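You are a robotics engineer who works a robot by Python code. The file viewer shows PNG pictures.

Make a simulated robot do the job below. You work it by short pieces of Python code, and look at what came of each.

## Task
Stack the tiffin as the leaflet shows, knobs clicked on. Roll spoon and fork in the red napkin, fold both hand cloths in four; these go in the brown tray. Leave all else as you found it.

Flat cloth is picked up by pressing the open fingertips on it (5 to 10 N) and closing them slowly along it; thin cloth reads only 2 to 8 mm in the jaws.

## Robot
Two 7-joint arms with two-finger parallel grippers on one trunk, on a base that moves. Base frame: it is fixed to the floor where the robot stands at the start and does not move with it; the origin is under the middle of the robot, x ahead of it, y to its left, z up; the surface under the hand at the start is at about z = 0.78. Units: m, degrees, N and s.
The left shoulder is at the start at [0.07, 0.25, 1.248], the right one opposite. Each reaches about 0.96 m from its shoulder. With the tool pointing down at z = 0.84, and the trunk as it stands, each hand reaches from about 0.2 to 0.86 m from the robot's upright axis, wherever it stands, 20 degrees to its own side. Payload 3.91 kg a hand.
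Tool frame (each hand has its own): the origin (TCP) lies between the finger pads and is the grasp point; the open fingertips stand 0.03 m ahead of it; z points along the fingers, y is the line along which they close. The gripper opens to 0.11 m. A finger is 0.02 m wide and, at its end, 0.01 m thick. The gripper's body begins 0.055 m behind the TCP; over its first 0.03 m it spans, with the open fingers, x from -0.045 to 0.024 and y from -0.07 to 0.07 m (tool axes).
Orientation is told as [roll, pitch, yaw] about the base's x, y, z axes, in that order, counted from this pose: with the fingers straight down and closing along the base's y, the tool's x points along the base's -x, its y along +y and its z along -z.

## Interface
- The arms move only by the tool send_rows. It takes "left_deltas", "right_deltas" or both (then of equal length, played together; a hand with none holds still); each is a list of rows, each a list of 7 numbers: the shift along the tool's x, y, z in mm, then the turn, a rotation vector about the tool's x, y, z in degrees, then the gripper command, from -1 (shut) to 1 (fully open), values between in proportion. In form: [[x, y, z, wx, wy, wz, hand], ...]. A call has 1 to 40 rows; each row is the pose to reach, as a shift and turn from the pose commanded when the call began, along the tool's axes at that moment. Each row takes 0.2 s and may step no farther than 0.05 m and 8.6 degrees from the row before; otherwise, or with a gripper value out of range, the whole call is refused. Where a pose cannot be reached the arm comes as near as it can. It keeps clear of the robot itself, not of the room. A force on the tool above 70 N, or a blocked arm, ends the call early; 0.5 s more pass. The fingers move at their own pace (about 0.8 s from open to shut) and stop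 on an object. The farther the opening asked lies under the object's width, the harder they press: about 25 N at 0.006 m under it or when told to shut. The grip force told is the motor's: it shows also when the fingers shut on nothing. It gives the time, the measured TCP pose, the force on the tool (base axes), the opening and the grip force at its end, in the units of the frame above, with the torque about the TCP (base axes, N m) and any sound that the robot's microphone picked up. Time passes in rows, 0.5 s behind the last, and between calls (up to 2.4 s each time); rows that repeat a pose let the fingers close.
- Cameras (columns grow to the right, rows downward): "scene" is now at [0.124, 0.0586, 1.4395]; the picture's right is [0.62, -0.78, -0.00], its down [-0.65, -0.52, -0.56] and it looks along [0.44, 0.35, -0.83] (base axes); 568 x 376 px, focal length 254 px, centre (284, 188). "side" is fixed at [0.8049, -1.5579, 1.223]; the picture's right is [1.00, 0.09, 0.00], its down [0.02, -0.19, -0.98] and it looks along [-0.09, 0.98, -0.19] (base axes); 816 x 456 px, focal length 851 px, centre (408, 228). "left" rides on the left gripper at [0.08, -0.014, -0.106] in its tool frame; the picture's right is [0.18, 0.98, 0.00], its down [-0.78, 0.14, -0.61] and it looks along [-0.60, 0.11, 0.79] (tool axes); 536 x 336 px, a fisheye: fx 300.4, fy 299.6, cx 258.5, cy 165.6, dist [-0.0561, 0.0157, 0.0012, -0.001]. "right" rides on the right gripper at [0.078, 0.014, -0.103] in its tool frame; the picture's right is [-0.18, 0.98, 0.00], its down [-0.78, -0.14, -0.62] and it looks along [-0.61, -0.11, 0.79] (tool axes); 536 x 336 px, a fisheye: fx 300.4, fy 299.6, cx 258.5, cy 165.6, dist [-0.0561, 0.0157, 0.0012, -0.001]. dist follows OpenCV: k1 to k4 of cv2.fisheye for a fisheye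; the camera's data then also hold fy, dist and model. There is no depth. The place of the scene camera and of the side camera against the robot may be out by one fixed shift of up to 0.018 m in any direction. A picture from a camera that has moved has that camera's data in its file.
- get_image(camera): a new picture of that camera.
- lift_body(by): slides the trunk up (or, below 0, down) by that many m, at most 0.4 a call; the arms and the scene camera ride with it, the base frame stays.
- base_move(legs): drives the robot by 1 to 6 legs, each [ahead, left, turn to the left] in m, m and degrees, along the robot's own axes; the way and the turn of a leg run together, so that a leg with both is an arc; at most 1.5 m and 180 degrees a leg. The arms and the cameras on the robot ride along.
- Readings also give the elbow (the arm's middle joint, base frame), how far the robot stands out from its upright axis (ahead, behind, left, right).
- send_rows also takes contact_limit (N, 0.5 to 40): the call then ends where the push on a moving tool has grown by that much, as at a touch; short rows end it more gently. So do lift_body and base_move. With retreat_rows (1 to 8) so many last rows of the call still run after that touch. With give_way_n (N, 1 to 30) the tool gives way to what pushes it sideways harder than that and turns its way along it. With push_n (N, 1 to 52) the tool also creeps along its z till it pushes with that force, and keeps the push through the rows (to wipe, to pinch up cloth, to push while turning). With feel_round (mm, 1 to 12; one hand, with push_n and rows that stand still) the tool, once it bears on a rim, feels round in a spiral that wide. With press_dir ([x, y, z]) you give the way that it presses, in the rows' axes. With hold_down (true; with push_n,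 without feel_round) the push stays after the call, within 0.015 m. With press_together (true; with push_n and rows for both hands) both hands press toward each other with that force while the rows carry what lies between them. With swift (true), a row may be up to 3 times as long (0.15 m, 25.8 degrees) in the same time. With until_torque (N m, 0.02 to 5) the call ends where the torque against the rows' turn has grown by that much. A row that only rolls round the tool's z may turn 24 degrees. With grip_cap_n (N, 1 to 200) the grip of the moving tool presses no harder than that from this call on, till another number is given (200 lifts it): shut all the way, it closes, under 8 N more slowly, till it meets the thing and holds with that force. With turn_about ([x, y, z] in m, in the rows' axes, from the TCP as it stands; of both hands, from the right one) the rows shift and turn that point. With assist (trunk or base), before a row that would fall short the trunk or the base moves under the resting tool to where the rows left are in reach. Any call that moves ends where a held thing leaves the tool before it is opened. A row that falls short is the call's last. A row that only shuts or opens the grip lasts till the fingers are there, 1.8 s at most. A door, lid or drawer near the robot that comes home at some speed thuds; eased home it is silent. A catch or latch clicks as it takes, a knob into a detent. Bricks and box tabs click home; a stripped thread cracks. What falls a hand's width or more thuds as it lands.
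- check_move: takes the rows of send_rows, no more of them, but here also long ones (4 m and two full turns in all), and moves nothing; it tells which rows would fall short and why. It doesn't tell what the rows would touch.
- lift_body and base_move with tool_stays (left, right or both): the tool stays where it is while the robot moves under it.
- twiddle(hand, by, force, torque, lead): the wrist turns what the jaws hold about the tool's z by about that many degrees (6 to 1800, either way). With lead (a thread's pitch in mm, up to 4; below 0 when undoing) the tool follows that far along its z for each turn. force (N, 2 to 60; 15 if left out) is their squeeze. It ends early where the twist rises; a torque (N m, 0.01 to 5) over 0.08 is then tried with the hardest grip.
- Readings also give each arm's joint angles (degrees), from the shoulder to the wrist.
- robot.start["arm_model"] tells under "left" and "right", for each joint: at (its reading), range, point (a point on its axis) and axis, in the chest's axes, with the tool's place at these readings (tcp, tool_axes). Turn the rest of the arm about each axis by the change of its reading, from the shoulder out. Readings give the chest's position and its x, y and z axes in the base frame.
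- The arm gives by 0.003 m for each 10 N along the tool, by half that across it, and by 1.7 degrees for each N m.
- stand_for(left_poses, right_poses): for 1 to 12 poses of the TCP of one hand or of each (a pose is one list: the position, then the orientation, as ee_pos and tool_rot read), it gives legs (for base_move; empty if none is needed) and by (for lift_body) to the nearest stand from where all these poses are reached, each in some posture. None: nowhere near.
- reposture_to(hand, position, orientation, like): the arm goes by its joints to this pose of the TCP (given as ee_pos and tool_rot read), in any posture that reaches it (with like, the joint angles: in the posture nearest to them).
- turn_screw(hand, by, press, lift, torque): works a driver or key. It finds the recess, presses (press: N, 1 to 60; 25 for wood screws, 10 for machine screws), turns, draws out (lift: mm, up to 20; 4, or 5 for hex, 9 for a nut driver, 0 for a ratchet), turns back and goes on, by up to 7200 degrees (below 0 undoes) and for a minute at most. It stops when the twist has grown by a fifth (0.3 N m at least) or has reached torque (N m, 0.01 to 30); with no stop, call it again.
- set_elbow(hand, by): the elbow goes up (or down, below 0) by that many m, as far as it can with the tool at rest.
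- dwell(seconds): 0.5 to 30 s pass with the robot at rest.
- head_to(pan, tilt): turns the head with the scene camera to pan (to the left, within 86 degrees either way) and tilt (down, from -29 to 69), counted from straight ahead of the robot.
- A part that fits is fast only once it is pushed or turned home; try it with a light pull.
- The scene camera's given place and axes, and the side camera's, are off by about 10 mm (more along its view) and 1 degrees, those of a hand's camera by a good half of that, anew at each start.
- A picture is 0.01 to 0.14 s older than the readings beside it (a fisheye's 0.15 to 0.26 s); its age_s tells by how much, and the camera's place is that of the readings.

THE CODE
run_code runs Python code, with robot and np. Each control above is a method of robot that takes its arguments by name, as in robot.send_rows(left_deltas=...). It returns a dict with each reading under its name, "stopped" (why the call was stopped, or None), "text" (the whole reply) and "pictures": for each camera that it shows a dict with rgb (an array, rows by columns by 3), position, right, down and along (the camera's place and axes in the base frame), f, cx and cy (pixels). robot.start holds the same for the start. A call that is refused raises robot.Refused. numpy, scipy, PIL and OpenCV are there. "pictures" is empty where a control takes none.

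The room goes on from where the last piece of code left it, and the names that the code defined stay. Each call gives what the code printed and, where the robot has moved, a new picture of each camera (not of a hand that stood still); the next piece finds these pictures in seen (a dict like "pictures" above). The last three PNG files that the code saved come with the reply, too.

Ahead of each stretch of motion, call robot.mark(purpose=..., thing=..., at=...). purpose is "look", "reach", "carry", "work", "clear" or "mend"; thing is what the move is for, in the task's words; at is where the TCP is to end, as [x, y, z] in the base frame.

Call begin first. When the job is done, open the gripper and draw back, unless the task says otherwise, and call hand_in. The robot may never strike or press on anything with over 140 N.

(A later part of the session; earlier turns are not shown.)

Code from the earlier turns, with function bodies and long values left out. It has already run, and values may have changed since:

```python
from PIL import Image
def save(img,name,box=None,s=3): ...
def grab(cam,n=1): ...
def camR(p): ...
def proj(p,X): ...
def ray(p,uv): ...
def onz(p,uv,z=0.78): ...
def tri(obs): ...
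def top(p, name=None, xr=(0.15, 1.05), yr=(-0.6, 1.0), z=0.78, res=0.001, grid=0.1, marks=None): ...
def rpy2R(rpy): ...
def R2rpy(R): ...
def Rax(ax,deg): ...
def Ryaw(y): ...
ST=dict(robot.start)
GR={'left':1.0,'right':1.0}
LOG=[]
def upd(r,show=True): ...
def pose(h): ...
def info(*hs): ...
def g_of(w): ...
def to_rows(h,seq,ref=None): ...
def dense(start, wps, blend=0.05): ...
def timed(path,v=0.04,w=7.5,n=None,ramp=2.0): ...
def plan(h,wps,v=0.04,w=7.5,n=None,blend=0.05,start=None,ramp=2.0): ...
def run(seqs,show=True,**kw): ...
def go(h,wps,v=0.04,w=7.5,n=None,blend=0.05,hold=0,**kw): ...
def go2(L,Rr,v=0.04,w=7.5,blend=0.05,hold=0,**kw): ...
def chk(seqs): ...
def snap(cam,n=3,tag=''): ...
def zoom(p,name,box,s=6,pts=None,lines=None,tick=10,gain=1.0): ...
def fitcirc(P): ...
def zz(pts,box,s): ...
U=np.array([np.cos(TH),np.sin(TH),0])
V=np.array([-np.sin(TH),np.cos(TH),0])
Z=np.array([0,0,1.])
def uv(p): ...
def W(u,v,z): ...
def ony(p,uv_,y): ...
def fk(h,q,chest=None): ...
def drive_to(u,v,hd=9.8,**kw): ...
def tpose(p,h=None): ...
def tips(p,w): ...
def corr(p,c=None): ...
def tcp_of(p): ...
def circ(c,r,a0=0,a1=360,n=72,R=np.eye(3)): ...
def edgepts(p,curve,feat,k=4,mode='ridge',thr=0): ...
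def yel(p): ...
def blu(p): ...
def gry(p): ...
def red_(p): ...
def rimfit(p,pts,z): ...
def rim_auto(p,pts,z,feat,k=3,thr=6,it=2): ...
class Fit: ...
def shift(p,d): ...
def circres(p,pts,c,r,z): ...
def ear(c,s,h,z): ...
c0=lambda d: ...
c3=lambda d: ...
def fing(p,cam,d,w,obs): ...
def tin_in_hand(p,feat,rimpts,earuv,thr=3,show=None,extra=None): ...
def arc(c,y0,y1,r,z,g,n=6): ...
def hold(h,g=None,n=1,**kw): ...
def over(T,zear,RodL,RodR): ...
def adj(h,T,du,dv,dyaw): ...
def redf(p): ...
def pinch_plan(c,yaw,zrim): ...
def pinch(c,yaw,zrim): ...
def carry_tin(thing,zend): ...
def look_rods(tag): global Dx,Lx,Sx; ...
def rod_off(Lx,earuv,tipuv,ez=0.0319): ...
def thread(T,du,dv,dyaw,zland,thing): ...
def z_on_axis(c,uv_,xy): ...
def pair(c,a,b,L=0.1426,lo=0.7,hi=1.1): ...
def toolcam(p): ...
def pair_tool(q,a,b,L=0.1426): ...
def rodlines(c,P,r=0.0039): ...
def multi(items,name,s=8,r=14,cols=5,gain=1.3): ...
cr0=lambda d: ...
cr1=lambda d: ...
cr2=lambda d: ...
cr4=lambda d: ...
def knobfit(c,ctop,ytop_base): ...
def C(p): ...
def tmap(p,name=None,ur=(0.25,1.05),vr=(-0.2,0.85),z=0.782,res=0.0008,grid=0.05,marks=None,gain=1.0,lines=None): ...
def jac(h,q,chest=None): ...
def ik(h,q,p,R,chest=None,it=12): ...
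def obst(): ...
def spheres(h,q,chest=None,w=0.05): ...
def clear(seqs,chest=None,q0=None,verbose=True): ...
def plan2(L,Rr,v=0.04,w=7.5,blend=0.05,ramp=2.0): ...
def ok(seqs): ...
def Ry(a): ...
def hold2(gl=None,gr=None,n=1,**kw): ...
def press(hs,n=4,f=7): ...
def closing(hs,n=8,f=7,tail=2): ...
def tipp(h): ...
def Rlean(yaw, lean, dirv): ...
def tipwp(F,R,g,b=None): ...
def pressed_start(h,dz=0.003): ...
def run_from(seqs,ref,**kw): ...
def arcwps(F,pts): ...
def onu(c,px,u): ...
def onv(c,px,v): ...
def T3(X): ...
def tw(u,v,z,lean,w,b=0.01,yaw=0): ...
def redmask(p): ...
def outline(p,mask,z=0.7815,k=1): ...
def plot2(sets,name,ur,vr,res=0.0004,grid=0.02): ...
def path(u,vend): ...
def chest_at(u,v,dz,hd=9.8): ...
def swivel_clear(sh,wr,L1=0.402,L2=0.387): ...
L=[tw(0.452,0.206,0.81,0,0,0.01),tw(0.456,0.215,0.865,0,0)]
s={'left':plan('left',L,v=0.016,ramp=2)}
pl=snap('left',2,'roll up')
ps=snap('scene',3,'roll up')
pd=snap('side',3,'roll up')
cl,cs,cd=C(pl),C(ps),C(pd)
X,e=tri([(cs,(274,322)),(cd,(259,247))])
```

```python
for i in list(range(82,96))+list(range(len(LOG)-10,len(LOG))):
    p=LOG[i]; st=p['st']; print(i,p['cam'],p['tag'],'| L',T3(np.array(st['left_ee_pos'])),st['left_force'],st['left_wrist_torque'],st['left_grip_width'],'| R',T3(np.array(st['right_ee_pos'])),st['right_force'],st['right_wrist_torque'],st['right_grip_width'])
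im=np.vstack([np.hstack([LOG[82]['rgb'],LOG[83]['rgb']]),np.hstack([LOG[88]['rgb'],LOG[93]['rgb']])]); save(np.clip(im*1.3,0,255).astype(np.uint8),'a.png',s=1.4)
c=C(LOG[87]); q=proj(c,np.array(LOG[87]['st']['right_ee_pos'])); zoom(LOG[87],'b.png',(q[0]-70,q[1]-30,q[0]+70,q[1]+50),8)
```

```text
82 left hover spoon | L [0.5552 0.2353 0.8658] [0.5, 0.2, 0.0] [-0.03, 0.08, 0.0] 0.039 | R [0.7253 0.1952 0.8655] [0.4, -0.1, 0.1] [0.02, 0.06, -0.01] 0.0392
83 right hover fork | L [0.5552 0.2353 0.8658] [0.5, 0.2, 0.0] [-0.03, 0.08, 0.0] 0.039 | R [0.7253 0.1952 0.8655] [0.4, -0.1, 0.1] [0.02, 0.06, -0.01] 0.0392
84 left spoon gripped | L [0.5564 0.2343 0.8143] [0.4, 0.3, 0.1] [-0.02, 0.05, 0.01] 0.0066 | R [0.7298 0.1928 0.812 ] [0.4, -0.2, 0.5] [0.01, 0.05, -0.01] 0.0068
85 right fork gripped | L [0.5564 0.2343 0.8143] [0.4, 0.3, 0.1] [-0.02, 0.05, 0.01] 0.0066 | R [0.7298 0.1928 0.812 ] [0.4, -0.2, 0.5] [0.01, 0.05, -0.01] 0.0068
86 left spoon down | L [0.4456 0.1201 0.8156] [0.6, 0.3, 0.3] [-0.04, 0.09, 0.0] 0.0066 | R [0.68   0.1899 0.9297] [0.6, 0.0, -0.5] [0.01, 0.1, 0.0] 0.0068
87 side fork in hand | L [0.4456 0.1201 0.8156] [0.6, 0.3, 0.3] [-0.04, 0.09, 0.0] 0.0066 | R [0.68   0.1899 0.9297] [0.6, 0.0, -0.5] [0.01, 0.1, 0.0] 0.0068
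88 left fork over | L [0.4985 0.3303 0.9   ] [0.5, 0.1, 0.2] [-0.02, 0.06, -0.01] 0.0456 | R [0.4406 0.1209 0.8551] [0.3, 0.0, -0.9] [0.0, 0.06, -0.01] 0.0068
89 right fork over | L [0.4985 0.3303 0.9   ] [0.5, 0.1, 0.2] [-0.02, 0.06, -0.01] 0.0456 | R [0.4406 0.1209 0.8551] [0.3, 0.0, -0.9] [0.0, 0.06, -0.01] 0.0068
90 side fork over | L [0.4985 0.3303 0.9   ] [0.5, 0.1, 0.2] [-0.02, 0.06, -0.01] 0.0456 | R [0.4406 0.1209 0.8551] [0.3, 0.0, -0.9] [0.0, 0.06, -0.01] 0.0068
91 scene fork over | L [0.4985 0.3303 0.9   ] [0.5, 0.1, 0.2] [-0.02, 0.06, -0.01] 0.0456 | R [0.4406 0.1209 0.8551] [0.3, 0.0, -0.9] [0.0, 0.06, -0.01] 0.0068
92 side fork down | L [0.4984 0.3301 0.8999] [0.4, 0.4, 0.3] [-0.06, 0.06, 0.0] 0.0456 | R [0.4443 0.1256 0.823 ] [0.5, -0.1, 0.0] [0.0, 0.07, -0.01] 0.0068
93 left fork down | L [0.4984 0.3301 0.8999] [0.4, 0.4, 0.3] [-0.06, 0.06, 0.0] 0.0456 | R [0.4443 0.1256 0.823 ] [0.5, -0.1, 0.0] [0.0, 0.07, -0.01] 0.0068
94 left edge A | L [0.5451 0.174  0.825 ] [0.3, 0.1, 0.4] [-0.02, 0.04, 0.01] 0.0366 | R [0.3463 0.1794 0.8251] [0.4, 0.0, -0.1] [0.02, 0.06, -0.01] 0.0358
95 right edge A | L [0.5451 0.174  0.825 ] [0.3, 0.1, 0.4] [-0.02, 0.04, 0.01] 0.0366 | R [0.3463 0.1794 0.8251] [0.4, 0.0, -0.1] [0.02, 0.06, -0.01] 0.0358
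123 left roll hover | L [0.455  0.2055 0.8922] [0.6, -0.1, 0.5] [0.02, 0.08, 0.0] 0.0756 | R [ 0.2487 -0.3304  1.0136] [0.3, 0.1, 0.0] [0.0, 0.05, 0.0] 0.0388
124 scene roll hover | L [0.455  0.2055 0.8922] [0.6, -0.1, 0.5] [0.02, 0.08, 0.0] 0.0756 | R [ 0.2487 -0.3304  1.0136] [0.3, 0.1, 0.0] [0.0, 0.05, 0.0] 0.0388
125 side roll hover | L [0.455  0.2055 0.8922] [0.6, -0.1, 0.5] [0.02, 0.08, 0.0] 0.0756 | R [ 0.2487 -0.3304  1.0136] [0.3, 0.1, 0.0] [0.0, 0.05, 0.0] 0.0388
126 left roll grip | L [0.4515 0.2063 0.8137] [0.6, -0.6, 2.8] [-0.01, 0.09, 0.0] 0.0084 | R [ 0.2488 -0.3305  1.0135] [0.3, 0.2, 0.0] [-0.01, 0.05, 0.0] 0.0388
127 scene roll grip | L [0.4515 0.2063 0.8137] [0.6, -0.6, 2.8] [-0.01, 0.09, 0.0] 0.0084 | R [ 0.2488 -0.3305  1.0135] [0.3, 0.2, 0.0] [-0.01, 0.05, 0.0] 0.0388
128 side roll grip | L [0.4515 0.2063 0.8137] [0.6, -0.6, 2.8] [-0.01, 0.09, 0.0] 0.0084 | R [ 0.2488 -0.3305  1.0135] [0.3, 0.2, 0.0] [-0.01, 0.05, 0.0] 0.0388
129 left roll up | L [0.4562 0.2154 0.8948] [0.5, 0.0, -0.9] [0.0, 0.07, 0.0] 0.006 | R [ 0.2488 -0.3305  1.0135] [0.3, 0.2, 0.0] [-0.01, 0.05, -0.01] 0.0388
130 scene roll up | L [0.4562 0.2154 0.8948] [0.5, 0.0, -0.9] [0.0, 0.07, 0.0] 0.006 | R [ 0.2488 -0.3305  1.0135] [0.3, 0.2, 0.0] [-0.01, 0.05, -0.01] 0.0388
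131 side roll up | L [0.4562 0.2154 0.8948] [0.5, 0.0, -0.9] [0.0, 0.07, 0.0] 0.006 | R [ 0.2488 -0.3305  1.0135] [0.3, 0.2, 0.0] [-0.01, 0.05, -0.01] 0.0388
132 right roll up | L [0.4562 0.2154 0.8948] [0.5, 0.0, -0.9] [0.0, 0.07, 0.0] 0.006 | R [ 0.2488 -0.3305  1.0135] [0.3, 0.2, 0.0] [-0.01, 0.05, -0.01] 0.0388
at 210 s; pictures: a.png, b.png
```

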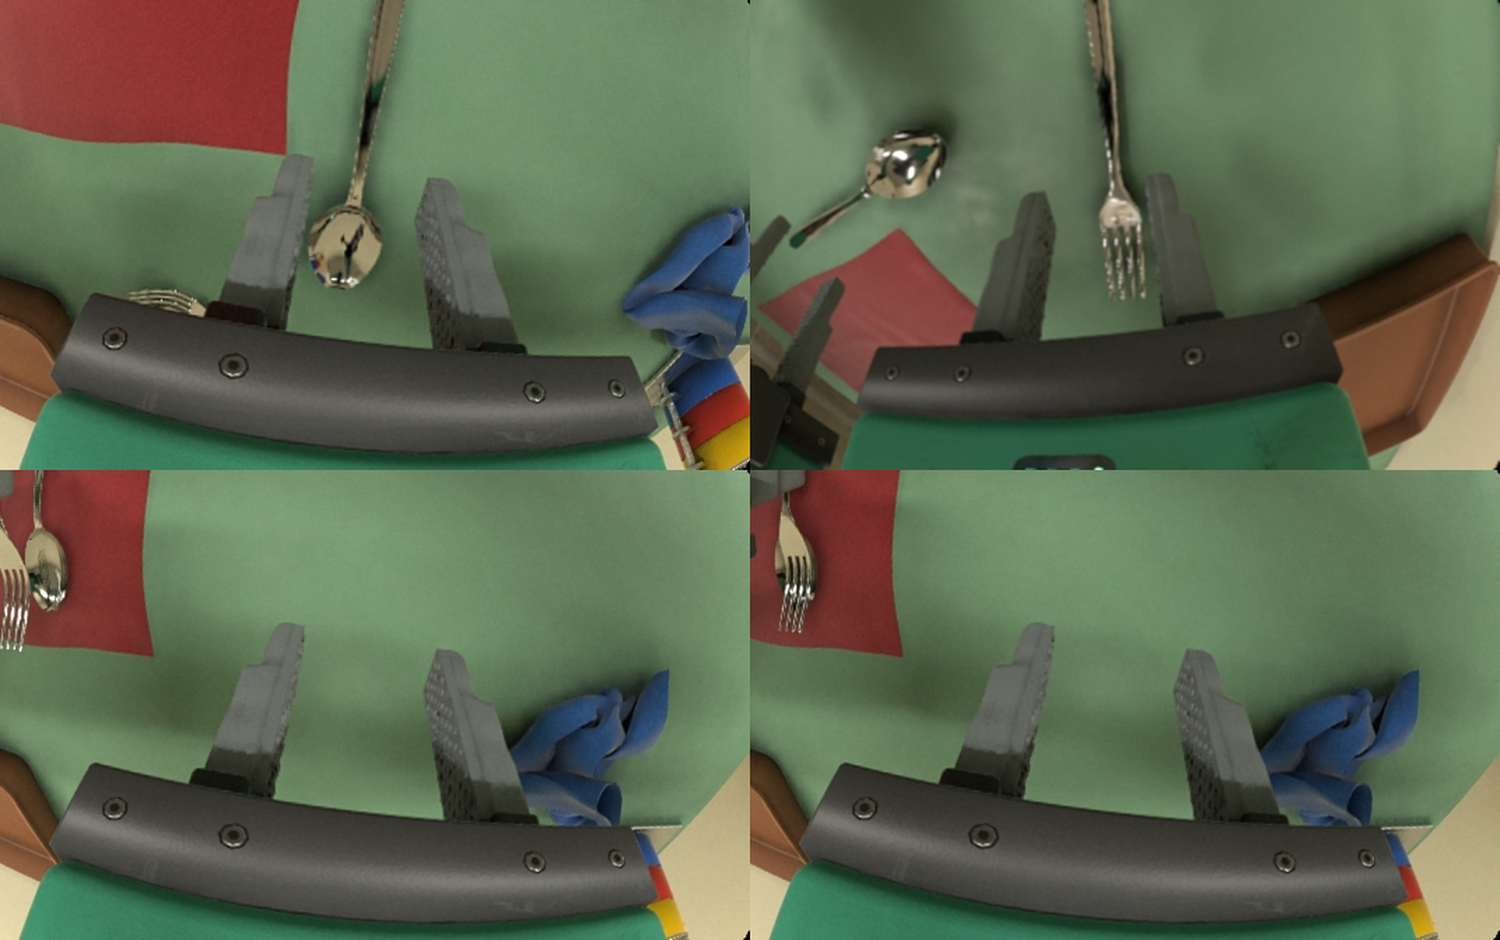

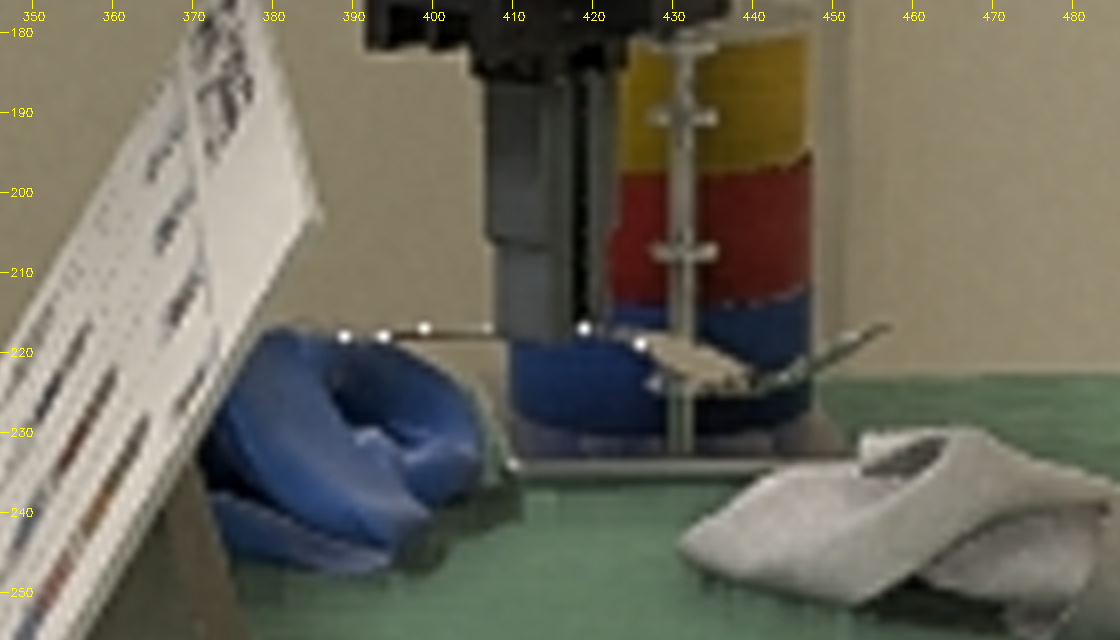

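```python
L=[tw(0.454,0.222,0.836,0,0,0.008),tw(0.447,0.268,0.807,0,0,0.008),tw(0.442,0.283,0.792,0,0,0)]
s1=plan('left',L,v=0.014,ramp=1.5)
s2=plan('left',[tw(0.442,0.283,0.792,0,0.05,0),tw(0.442,0.283,0.80,0,0.06,0.004),tw(0.41,0.283,0.875,0,0.07)],v=0.025,start=s1[-1],ramp=1)
s2=[(s1[-1][0],s1[-1][1],g_of(w)) for w in(0.02,0.04,0.05)]+plan('left',[tw(0.442,0.283,0.81,0,0.06,0.01),tw(0.40,0.283,0.885,0,0.07)],v=0.025,start=(s1[-1][0],s1[-1][1],g_of(0.05)),ramp=1.5)
s={'left':s1+s2}
if ok(s):
    robot.mark(purpose='mend',thing='red napkin roll',at=list(map(float,L[-1][0]))); run(s)
pl=snap('left',2,'roll down'); ps=snap('scene',3,'roll down'); pd=snap('side',3,'roll down')
save(np.clip(pl['rgb']*1.6,0,255).astype(np.uint8),'b.png',s=2.3)
tmap(ps,'c.png',ur=(0.28,0.65),vr=(0.12,0.42),res=0.0005,gain=1.4)
zoom(pd,'a.png',(230,200,380,300),7,gain=1.3)
```

```text
clear {('left', 'table'): (0.089, 12)} ik err 0.0002 {'left': array([  76.,   32., -102.,  129.,   69.,  -83.,  100.])}
every row is in reach
t 215.2 stopped: None
   > left joints allow a turn about the tool's z of: [280.0, -90.0]
left p [0.3457, 0.3472, 0.9145] rot [-0.2, -0.2, 10.0] F [0.7, 0.1, 0.3] T [-0.01, 0.08, 0.0] w 0.0696 gf 0.1 
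    q [76.0, 31.8, -102.0, 129.1, 68.0, -82.7, 100.5] elbow [0.3271, 0.7152, 1.1579]
at 215 s; pictures: scene, left, side, b.png, c.png, a.png
```

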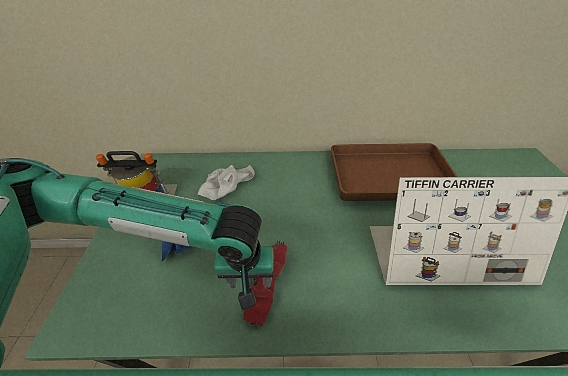

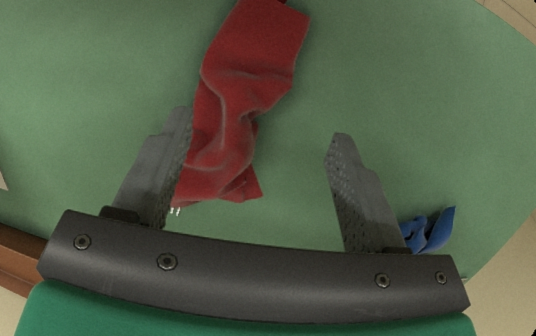

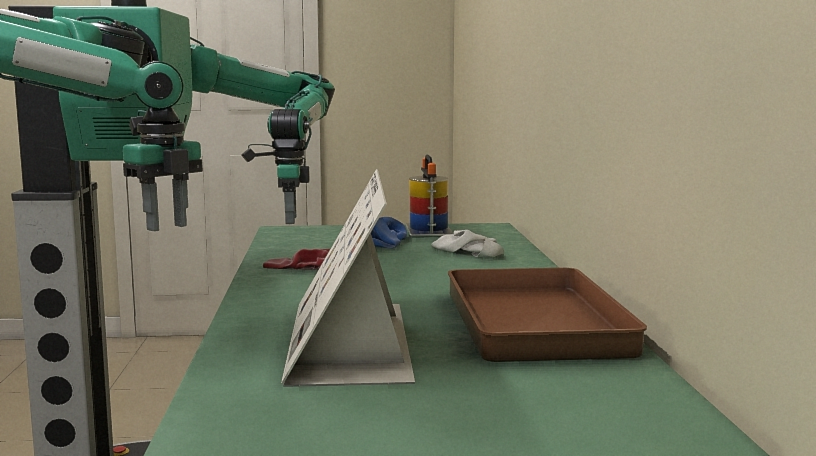

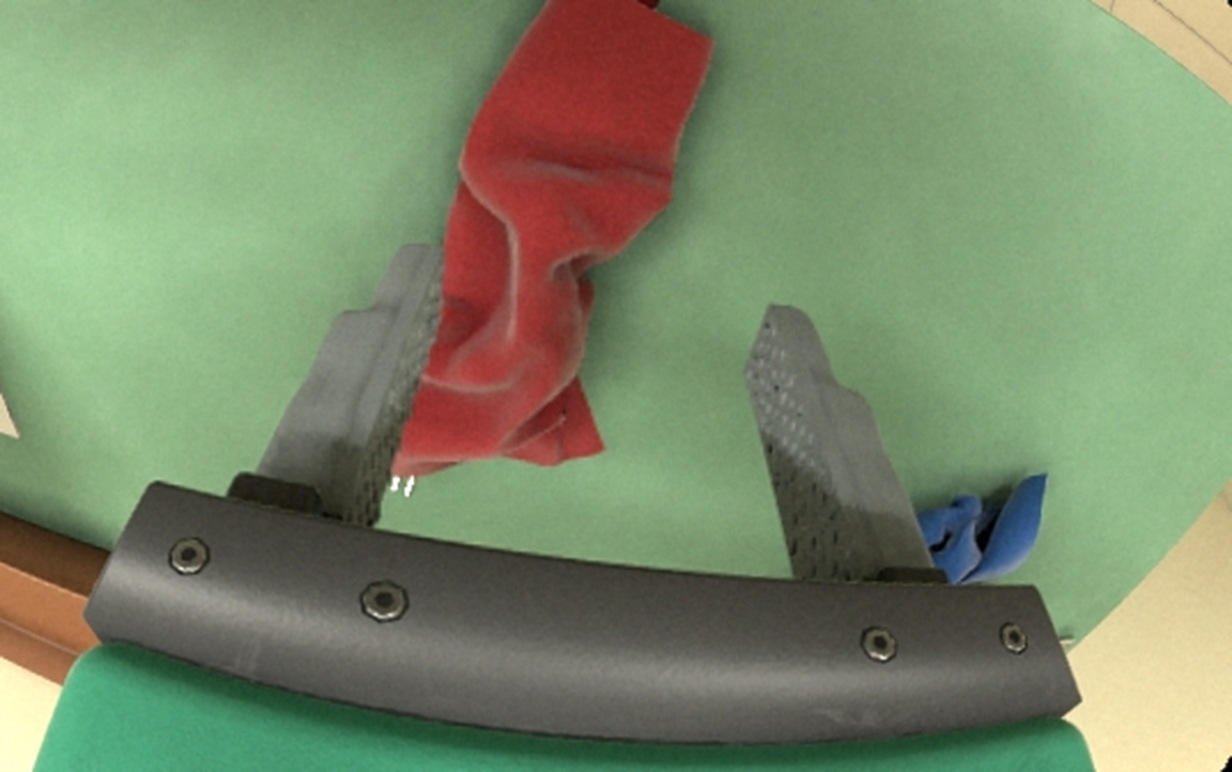

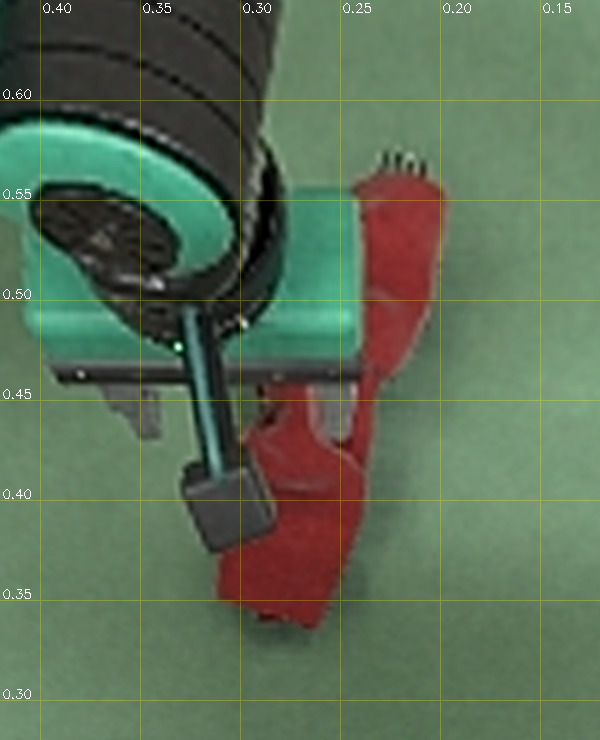

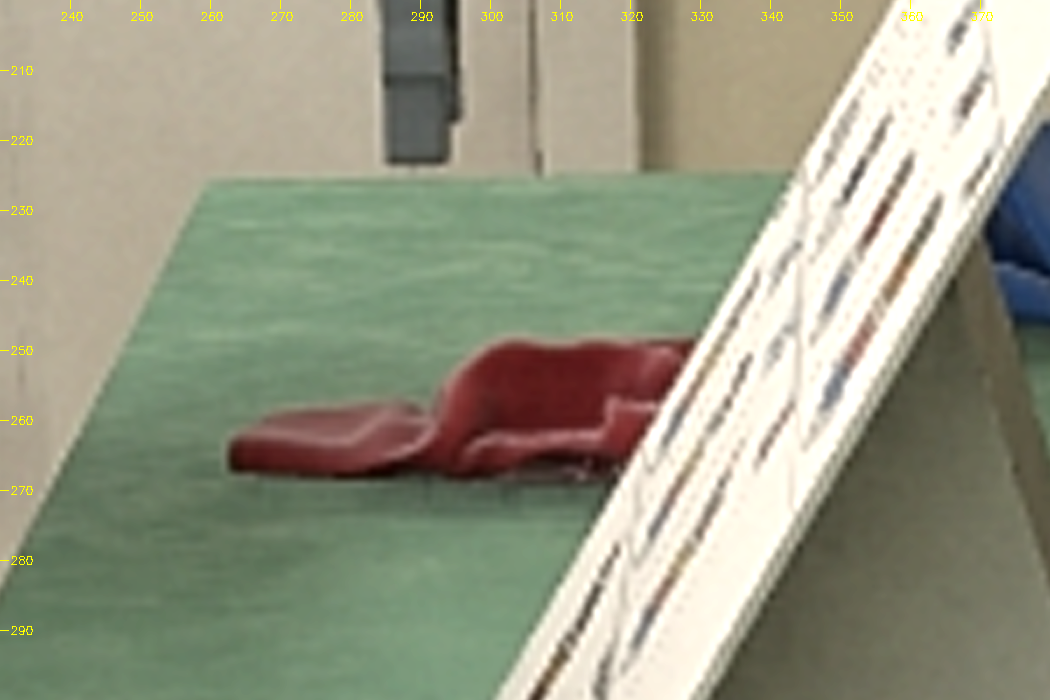

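```python
def dirv(a): return np.cos(np.radians(a))*U+np.sin(np.radians(a))*V
def tg(u,v,z,yaw,lean,la,w,b=0.01): return tipwp(W(u,v,z),Rlean(yaw,lean,dirv(la)),g_of(w),b)   # body leaned toward table direction la
ya=-17
Rr=[tg(0.385,-0.17,0.96,-30,0,0,0.04,0.08),tg(0.43,0.06,0.92,-20,5,ya,0.06,0.08),tg(0.530,0.225,0.865,ya,15,ya,0.075)]
L=[tg(0.378,0.280,0.865,ya,15,ya+180,0.08)]
sR=plan('right',Rr,v=0.046,ramp=2); sL=plan('left',L,n=8)
s={'left':sL,'right':sR}; out,Q=clear(s); chk(s); print(len(sR))
```

```text
clear {('right', 'leaflet'): (0.074, 15, 9), 'arms': (0.08, 15, (19, 17))} ik err 0.0002 {'left': array([  74.,   31., -111.,  137.,   44.,  -82.,   97.]), 'right': array([ 70.,  16., -89.,  90., -94.,  85., -90.])}
every row is in reach
17
at 215 s; pictures: scene, side
```

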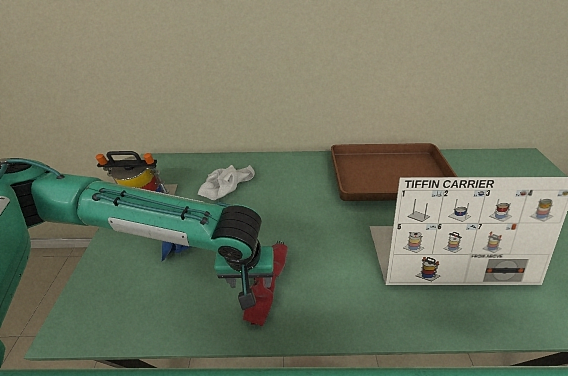

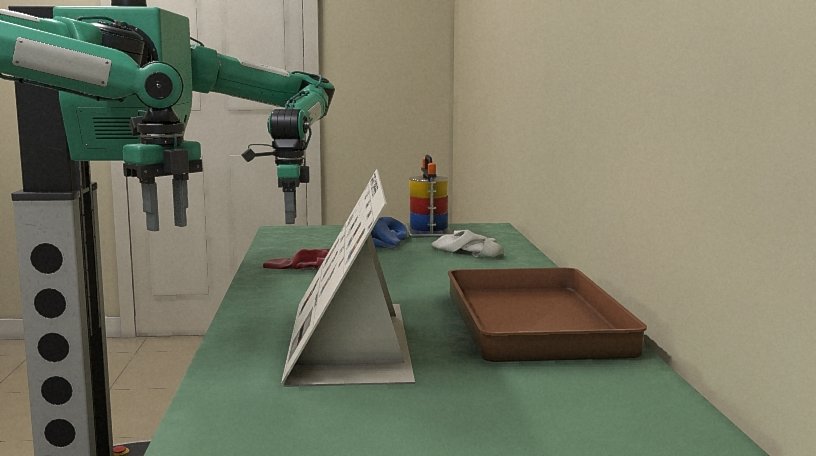

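```python
robot.mark(purpose='reach',thing='red napkin roll',at=list(map(float,Rr[-1][0]))); run(s)
pl=snap('left',2,'roll hover2'); pr=snap('right',2,'roll hover2'); ps=snap('scene',3,'roll hover2')
save(np.clip(pl['rgb']*1.7,0,255).astype(np.uint8),'a.png',s=2.3)
save(np.clip(pr['rgb']*1.9,0,255).astype(np.uint8),'b.png',s=2.3)
im=np.hstack([tmap(p,None,ur=(0.3,0.62),vr=(0.16,0.35),z=0.792,res=0.0004,grid=0.02,gain=1.7) for p in (pl,pr,ps)]); Image.fromarray(im).save('c.png')
```

```text
t 219.6 stopped: None
   > left joints allow a turn about the tool's z of: [310.0, -130.0]
   > right joints allow a turn about the tool's z of: [260.0, -80.0]
left p [0.3181, 0.341, 0.8938] rot [0.0, -14.7, -7.3] F [0.3, 0.2, 0.4] T [-0.02, 0.05, -0.01] w 0.0788 gf 0.1 
    q [74.7, 29.9, -111.4, 137.4, 44.4, -83.1, 97.8] elbow [0.3309, 0.7051, 1.146]
right p [0.4919, 0.3112, 0.8927] rot [-0.2, 14.8, -7.1] F [0.5, 0.0, 0.2] T [0.01, 0.08, 0.0] w 0.0744 gf 0.1 
    q [70.5, 16.8, -89.7, 91.4, -94.2, 85.0, -89.4] elbow [0.484, -0.0599, 1.1168]
at 220 s; pictures: scene, right, left, side, a.png, b.png, c.png
```

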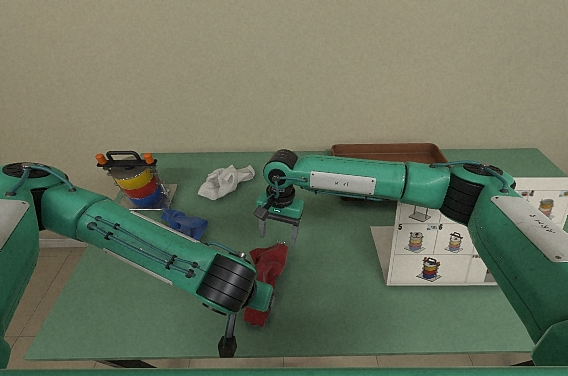

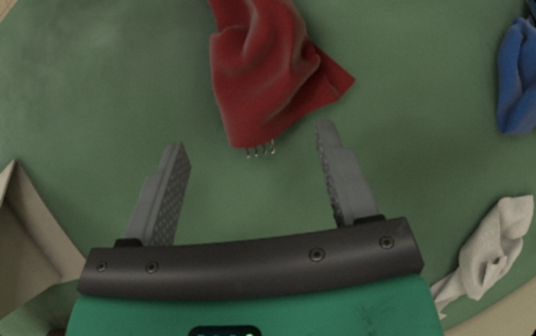

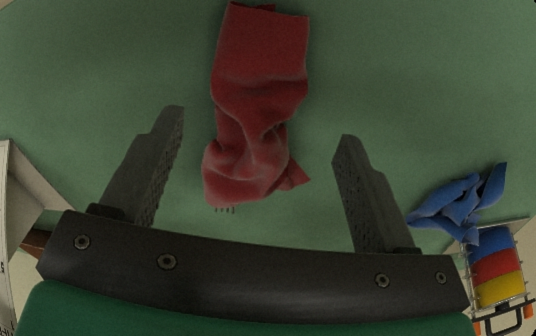

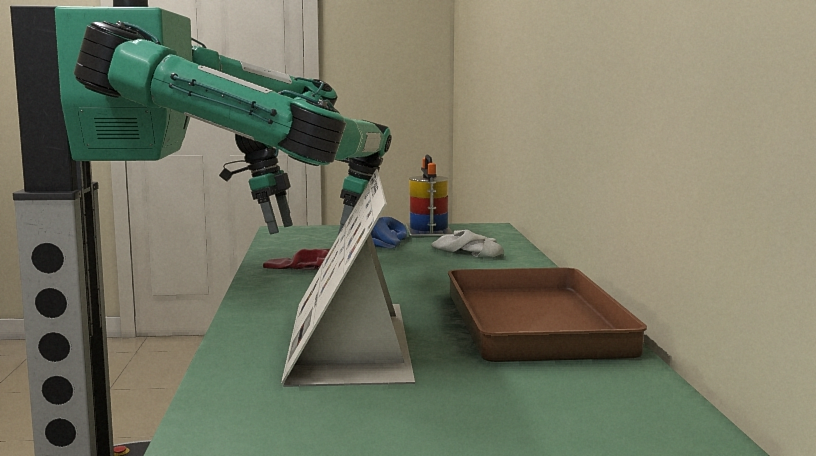

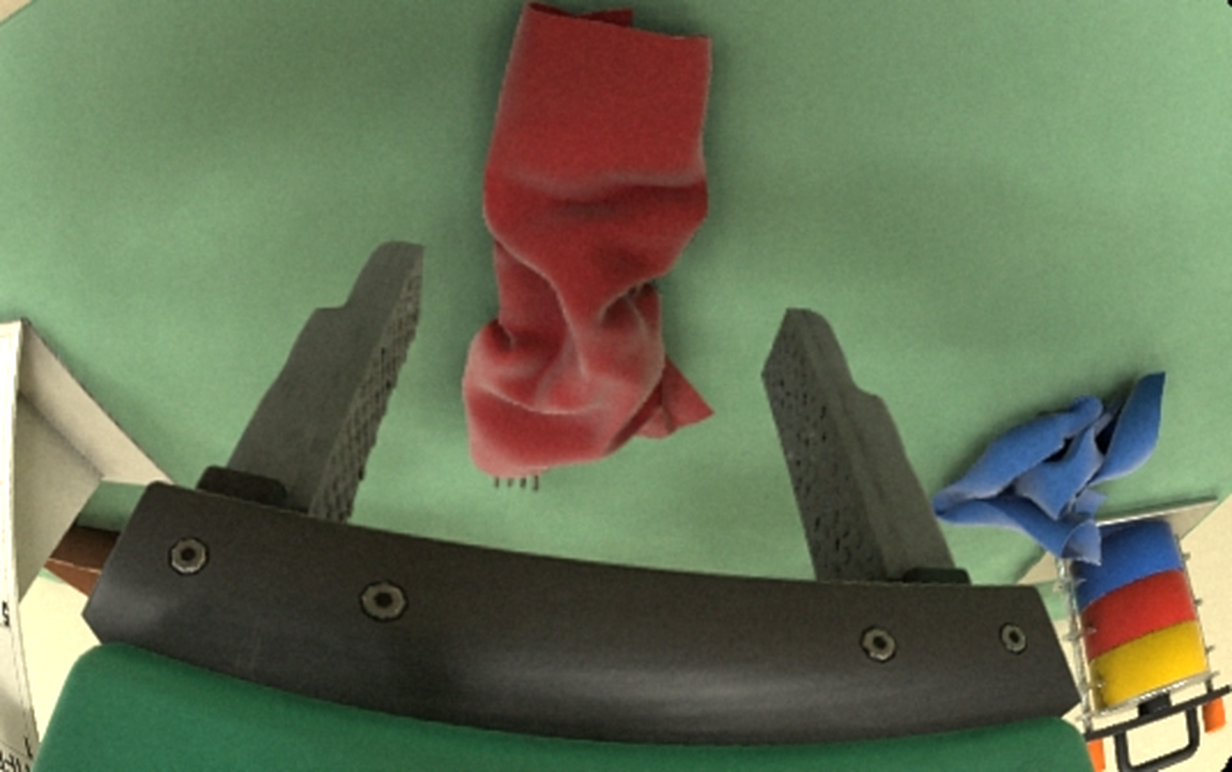

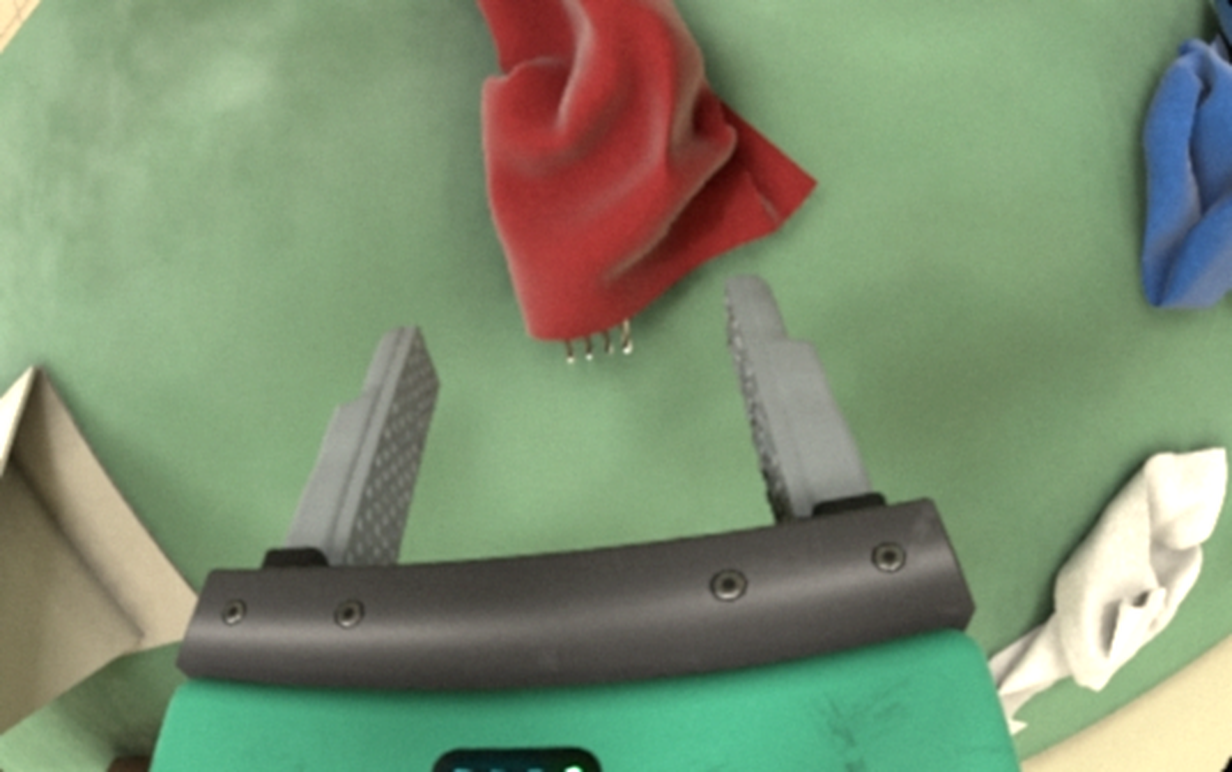

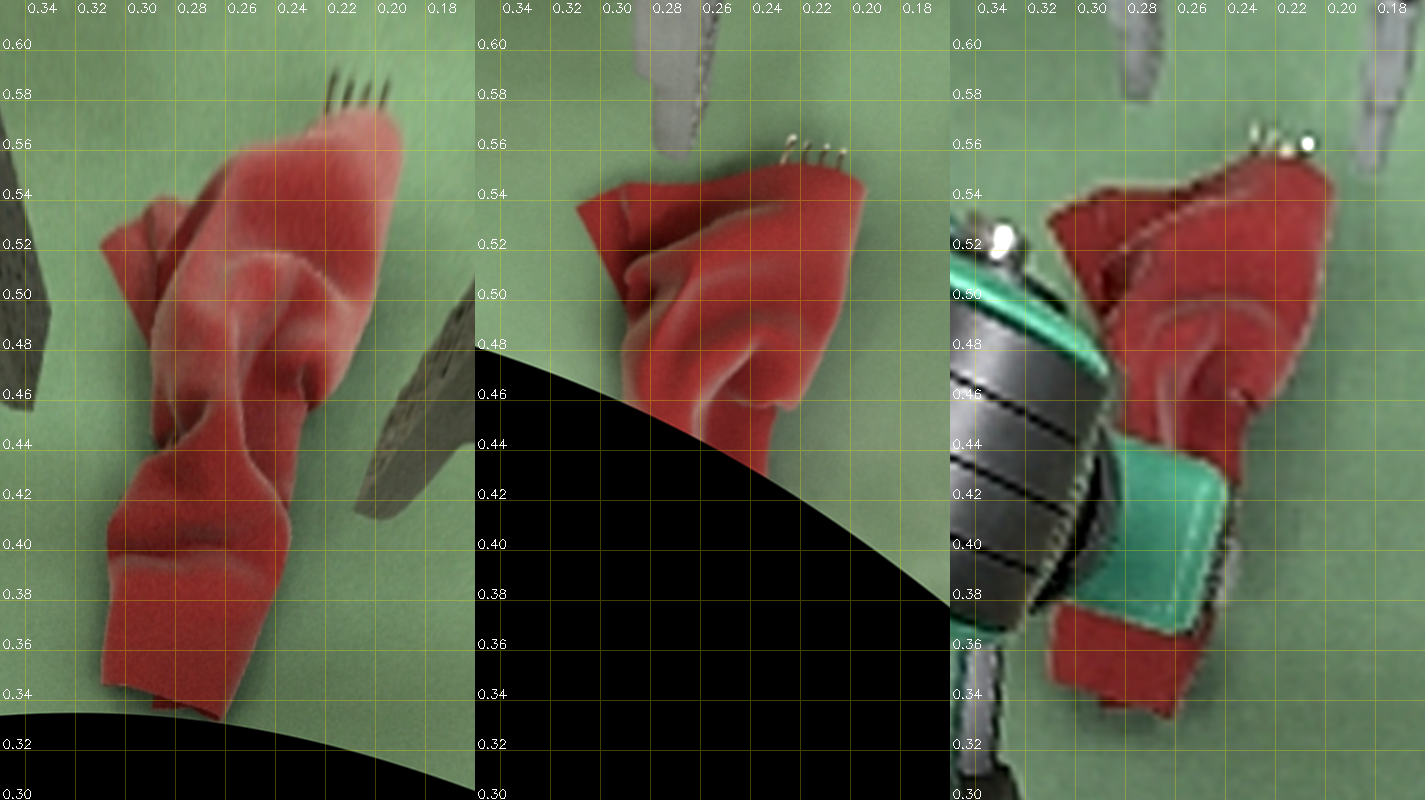

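```python
X,e=tri([(C(pr),(272.5,151)),(C(pl),(233,212))]); print(T3(X),e)
Rr=[tg(0.527,0.231,0.815,-13,15,ya,0.07,0.01),tg(0.521,0.233,0.785,-13,15,ya,0.07)]
L=[tg(0.384,0.280,0.815,ya,15,ya+180,0.078,0.01),tg(0.390,0.279,0.785,ya,15,ya+180,0.078)]
s=plan2(L,Rr,v=0.018,ramp=2)
if ok(s):
    robot.mark(purpose='reach',thing='red napkin roll',at=list(map(float,Rr[-1][0]))); run(s)
    if max(ST['left_force'][2],ST['right_force'][2])<8:
        rows={h+'_deltas':[[0,0,0,0,0,0,float(g)] for g in list(np.linspace(GR[h],-1,6)[1:])+[-1]] for h in('left','right')}
        r=upd(robot.send_rows(**rows,grip_cap_n=18)); GR['left']=GR['right']=-1; info()
pl=snap('left',2,'roll grip2'); pr=snap('right',2,'roll grip2'); ps=snap('scene',3,'roll grip2')
im=np.hstack([pl['rgb'][:280,100:420],pr['rgb'][:280,100:420]]); save(np.clip(im*1.7,0,255).astype(np.uint8),'b.png',s=2.4)
zoom(ps,'a.png',(200,200,330,340),6,gain=1.4)
```

```text
[0.5587 0.2254 0.8084] [array([-0.9,  0.3]), array([ 0.6, -0.1])]
clear {('left', 'table'): (0.078, 6), ('right', 'leaflet'): (0.061, 6, 8), ('right', 'table'): (0.071, 6), 'arms': (0.061, 6, (19, 17))} ik err 0.0002 {'left': array([  68.,   30., -117.,  128.,   35.,  -76.,   96.]), 'right': array([ 65.,  14., -93.,  85., -99.,  79., -96.])}
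every row is in reach
t 221.4 stopped: None
   > left joints allow a turn about the tool's z of: [300.0, -170.0]
   > right joints allow a turn about the tool's z of: [290.0, -70.0]
left p [0.3288, 0.3421, 0.8141] rot [0.0, -15.1, -7.4] F [0.7, 0.4, 0.4] T [-0.05, 0.1, -0.02] w 0.0788 gf 0.0 
    q [67.7, 29.4, -116.2, 128.2, 34.8, -76.7, 95.6] elbow [0.3168, 0.6999, 1.1031]
right p [0.4819, 0.317, 0.8143] rot [1.1, 15.1, -3.2] F [0.2, 0.1, 0.0] T [0.01, 0.05, 0.0] w 0.0716 gf 0.0 
    q [64.7, 14.6, -93.4, 85.8, -98.9, 79.0, -95.9] elbow [0.469, -0.0479, 1.0789]
t 225.1 stopped: None
   > left joints allow a turn about the tool's z of: [300.0, -170.0]
   > right joints allow a turn about the tool's z of: [290.0, -70.0]
left p [0.3289, 0.3426, 0.8147] rot [-0.3, -15.1, -7.1] F [1.1, 0.7, 1.1] T [-0.01, 0.07, -0.01] w 0.0106 gf 14.7 
    q [68.2, 29.5, -116.7, 128.2, 34.8, -76.1, 96.0] elbow [0.3181, 0.7011, 1.106]
right p [0.4814, 0.3173, 0.815] rot [1.0, 14.9, -3.0] F [0.2, -0.4, 2.5] T [-0.01, 0.05, 0.06] w 0.0164 gf 16.4 
    q [64.8, 14.6, -93.5, 85.9, -98.9, 79.1, -95.9] elbow [0.4699, -0.0468, 1.079]
at 225 s; pictures: scene, right, left, side, b.png, a.png
```

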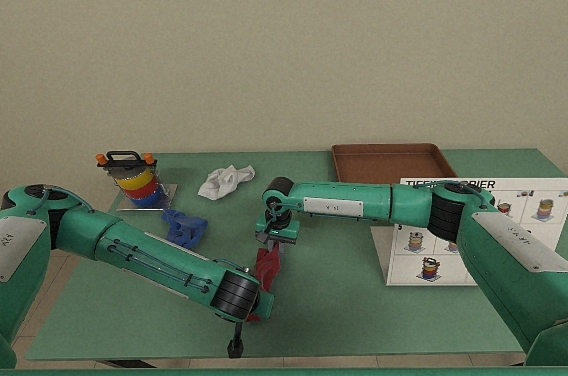

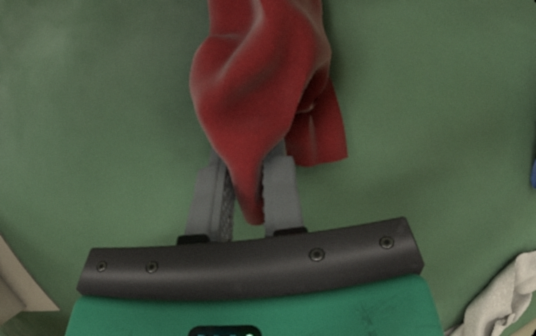

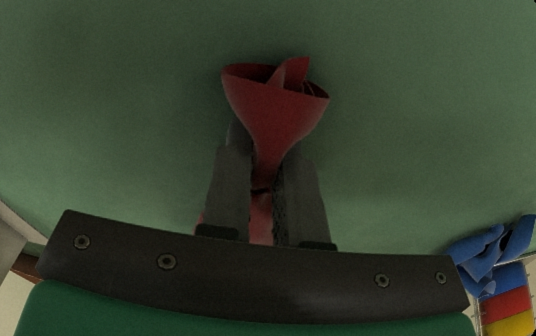

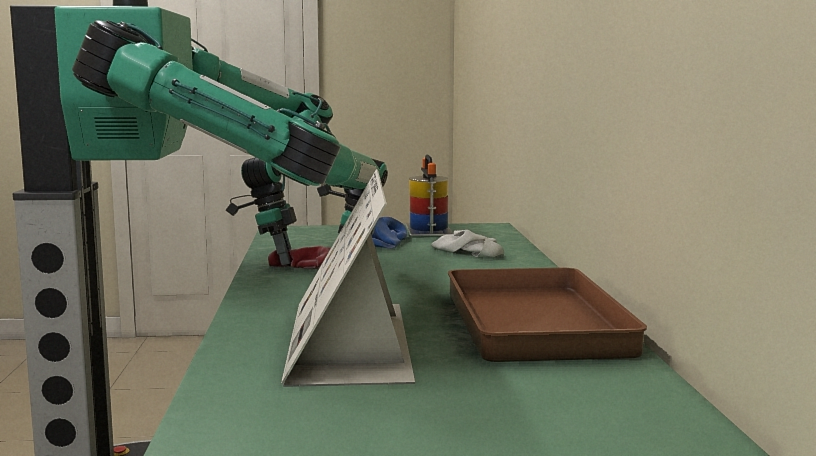

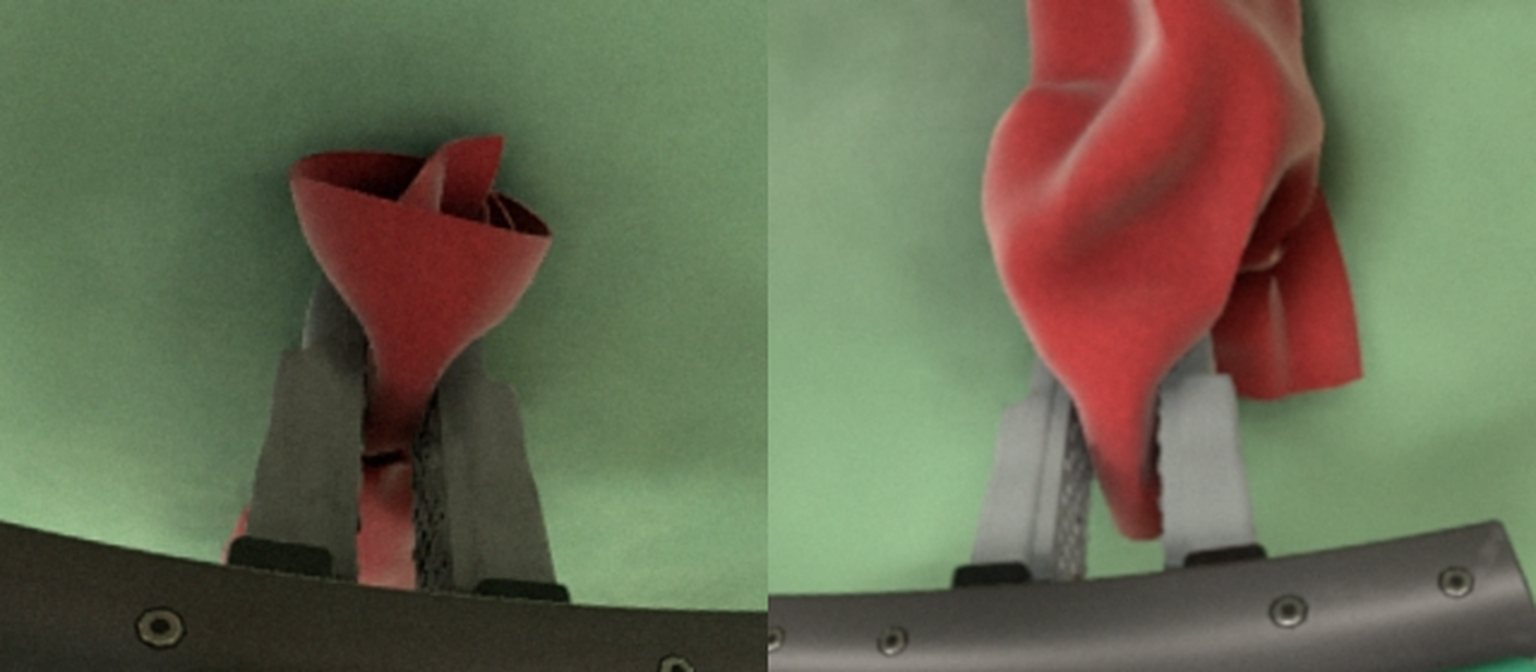

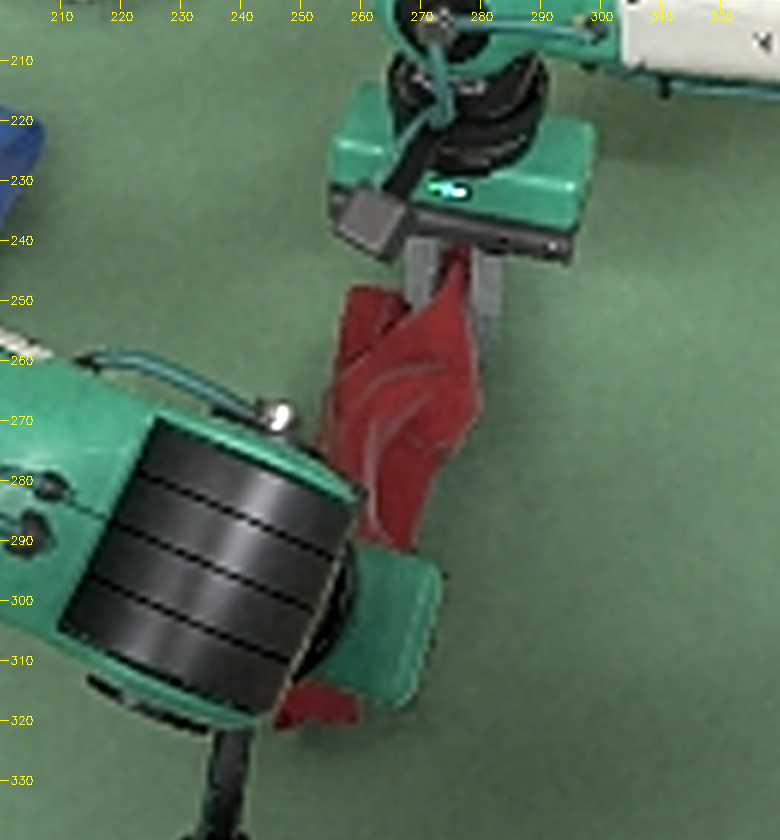

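```python
(pL,RL),(pR,RR)=pose('left'),pose('right'); ax=tipp('right')-tipp('left'); ax[2]=0; print(np.linalg.norm(ax)); ax/=np.linalg.norm(ax)
L=[(pL+Z*0.03,RL,-1,0.01),(pL+Z*0.08-ax*0.004,RL,-1)]; Rr=[(pR+Z*0.03,RR,-1,0.01),(pR+Z*0.08+ax*0.008,RR,-1)]
s=plan2(L,Rr,v=0.014,ramp=2)
robot.mark(purpose='carry',thing='red napkin roll',at=list(map(float,Rr[-1][0]))); run(s)
pl=snap('left',2,'roll up2'); pr=snap('right',2,'roll up2'); ps=snap('scene',3,'roll up2'); pd=snap('side',3,'roll up2')
im=np.hstack([pl['rgb'][:280,100:420],pr['rgb'][:280,100:420]]); save(np.clip(im*1.7,0,255).astype(np.uint8),'b.png',s=2.4)
zoom(ps,'a.png',(200,190,330,330),6,gain=1.4); zoom(pd,'c.png',(230,180,380,300),7,gain=1.3)
```

```text
0.1390473457230492
t 227.4 stopped: None
   > left joints allow a turn about the tool's z of: [300.0, -130.0]
   > right joints allow a turn about the tool's z of: [270.0, -70.0]
left p [0.3281, 0.3422, 0.8945] rot [0.1, -15.8, -7.6] F [9.5, -1.0, 0.2] T [-0.01, -0.18, -0.16] w 0.0086 gf 14.5 
    q [75.0, 30.2, -111.1, 136.6, 43.8, -82.5, 96.6] elbow [0.3301, 0.707, 1.1482]
right p [0.487, 0.3164, 0.8937] rot [0.9, 15.8, -2.9] F [-8.7, 1.4, -1.1] T [-0.03, 0.26, 0.19] w 0.014 gf 15.9 
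    q [70.4, 16.2, -89.7, 91.1, -93.4, 85.0, -93.2] elbow [0.4839, -0.0559, 1.1161]
at 230 s; pictures: scene, right, left, side, b.png, a.png, c.png
```

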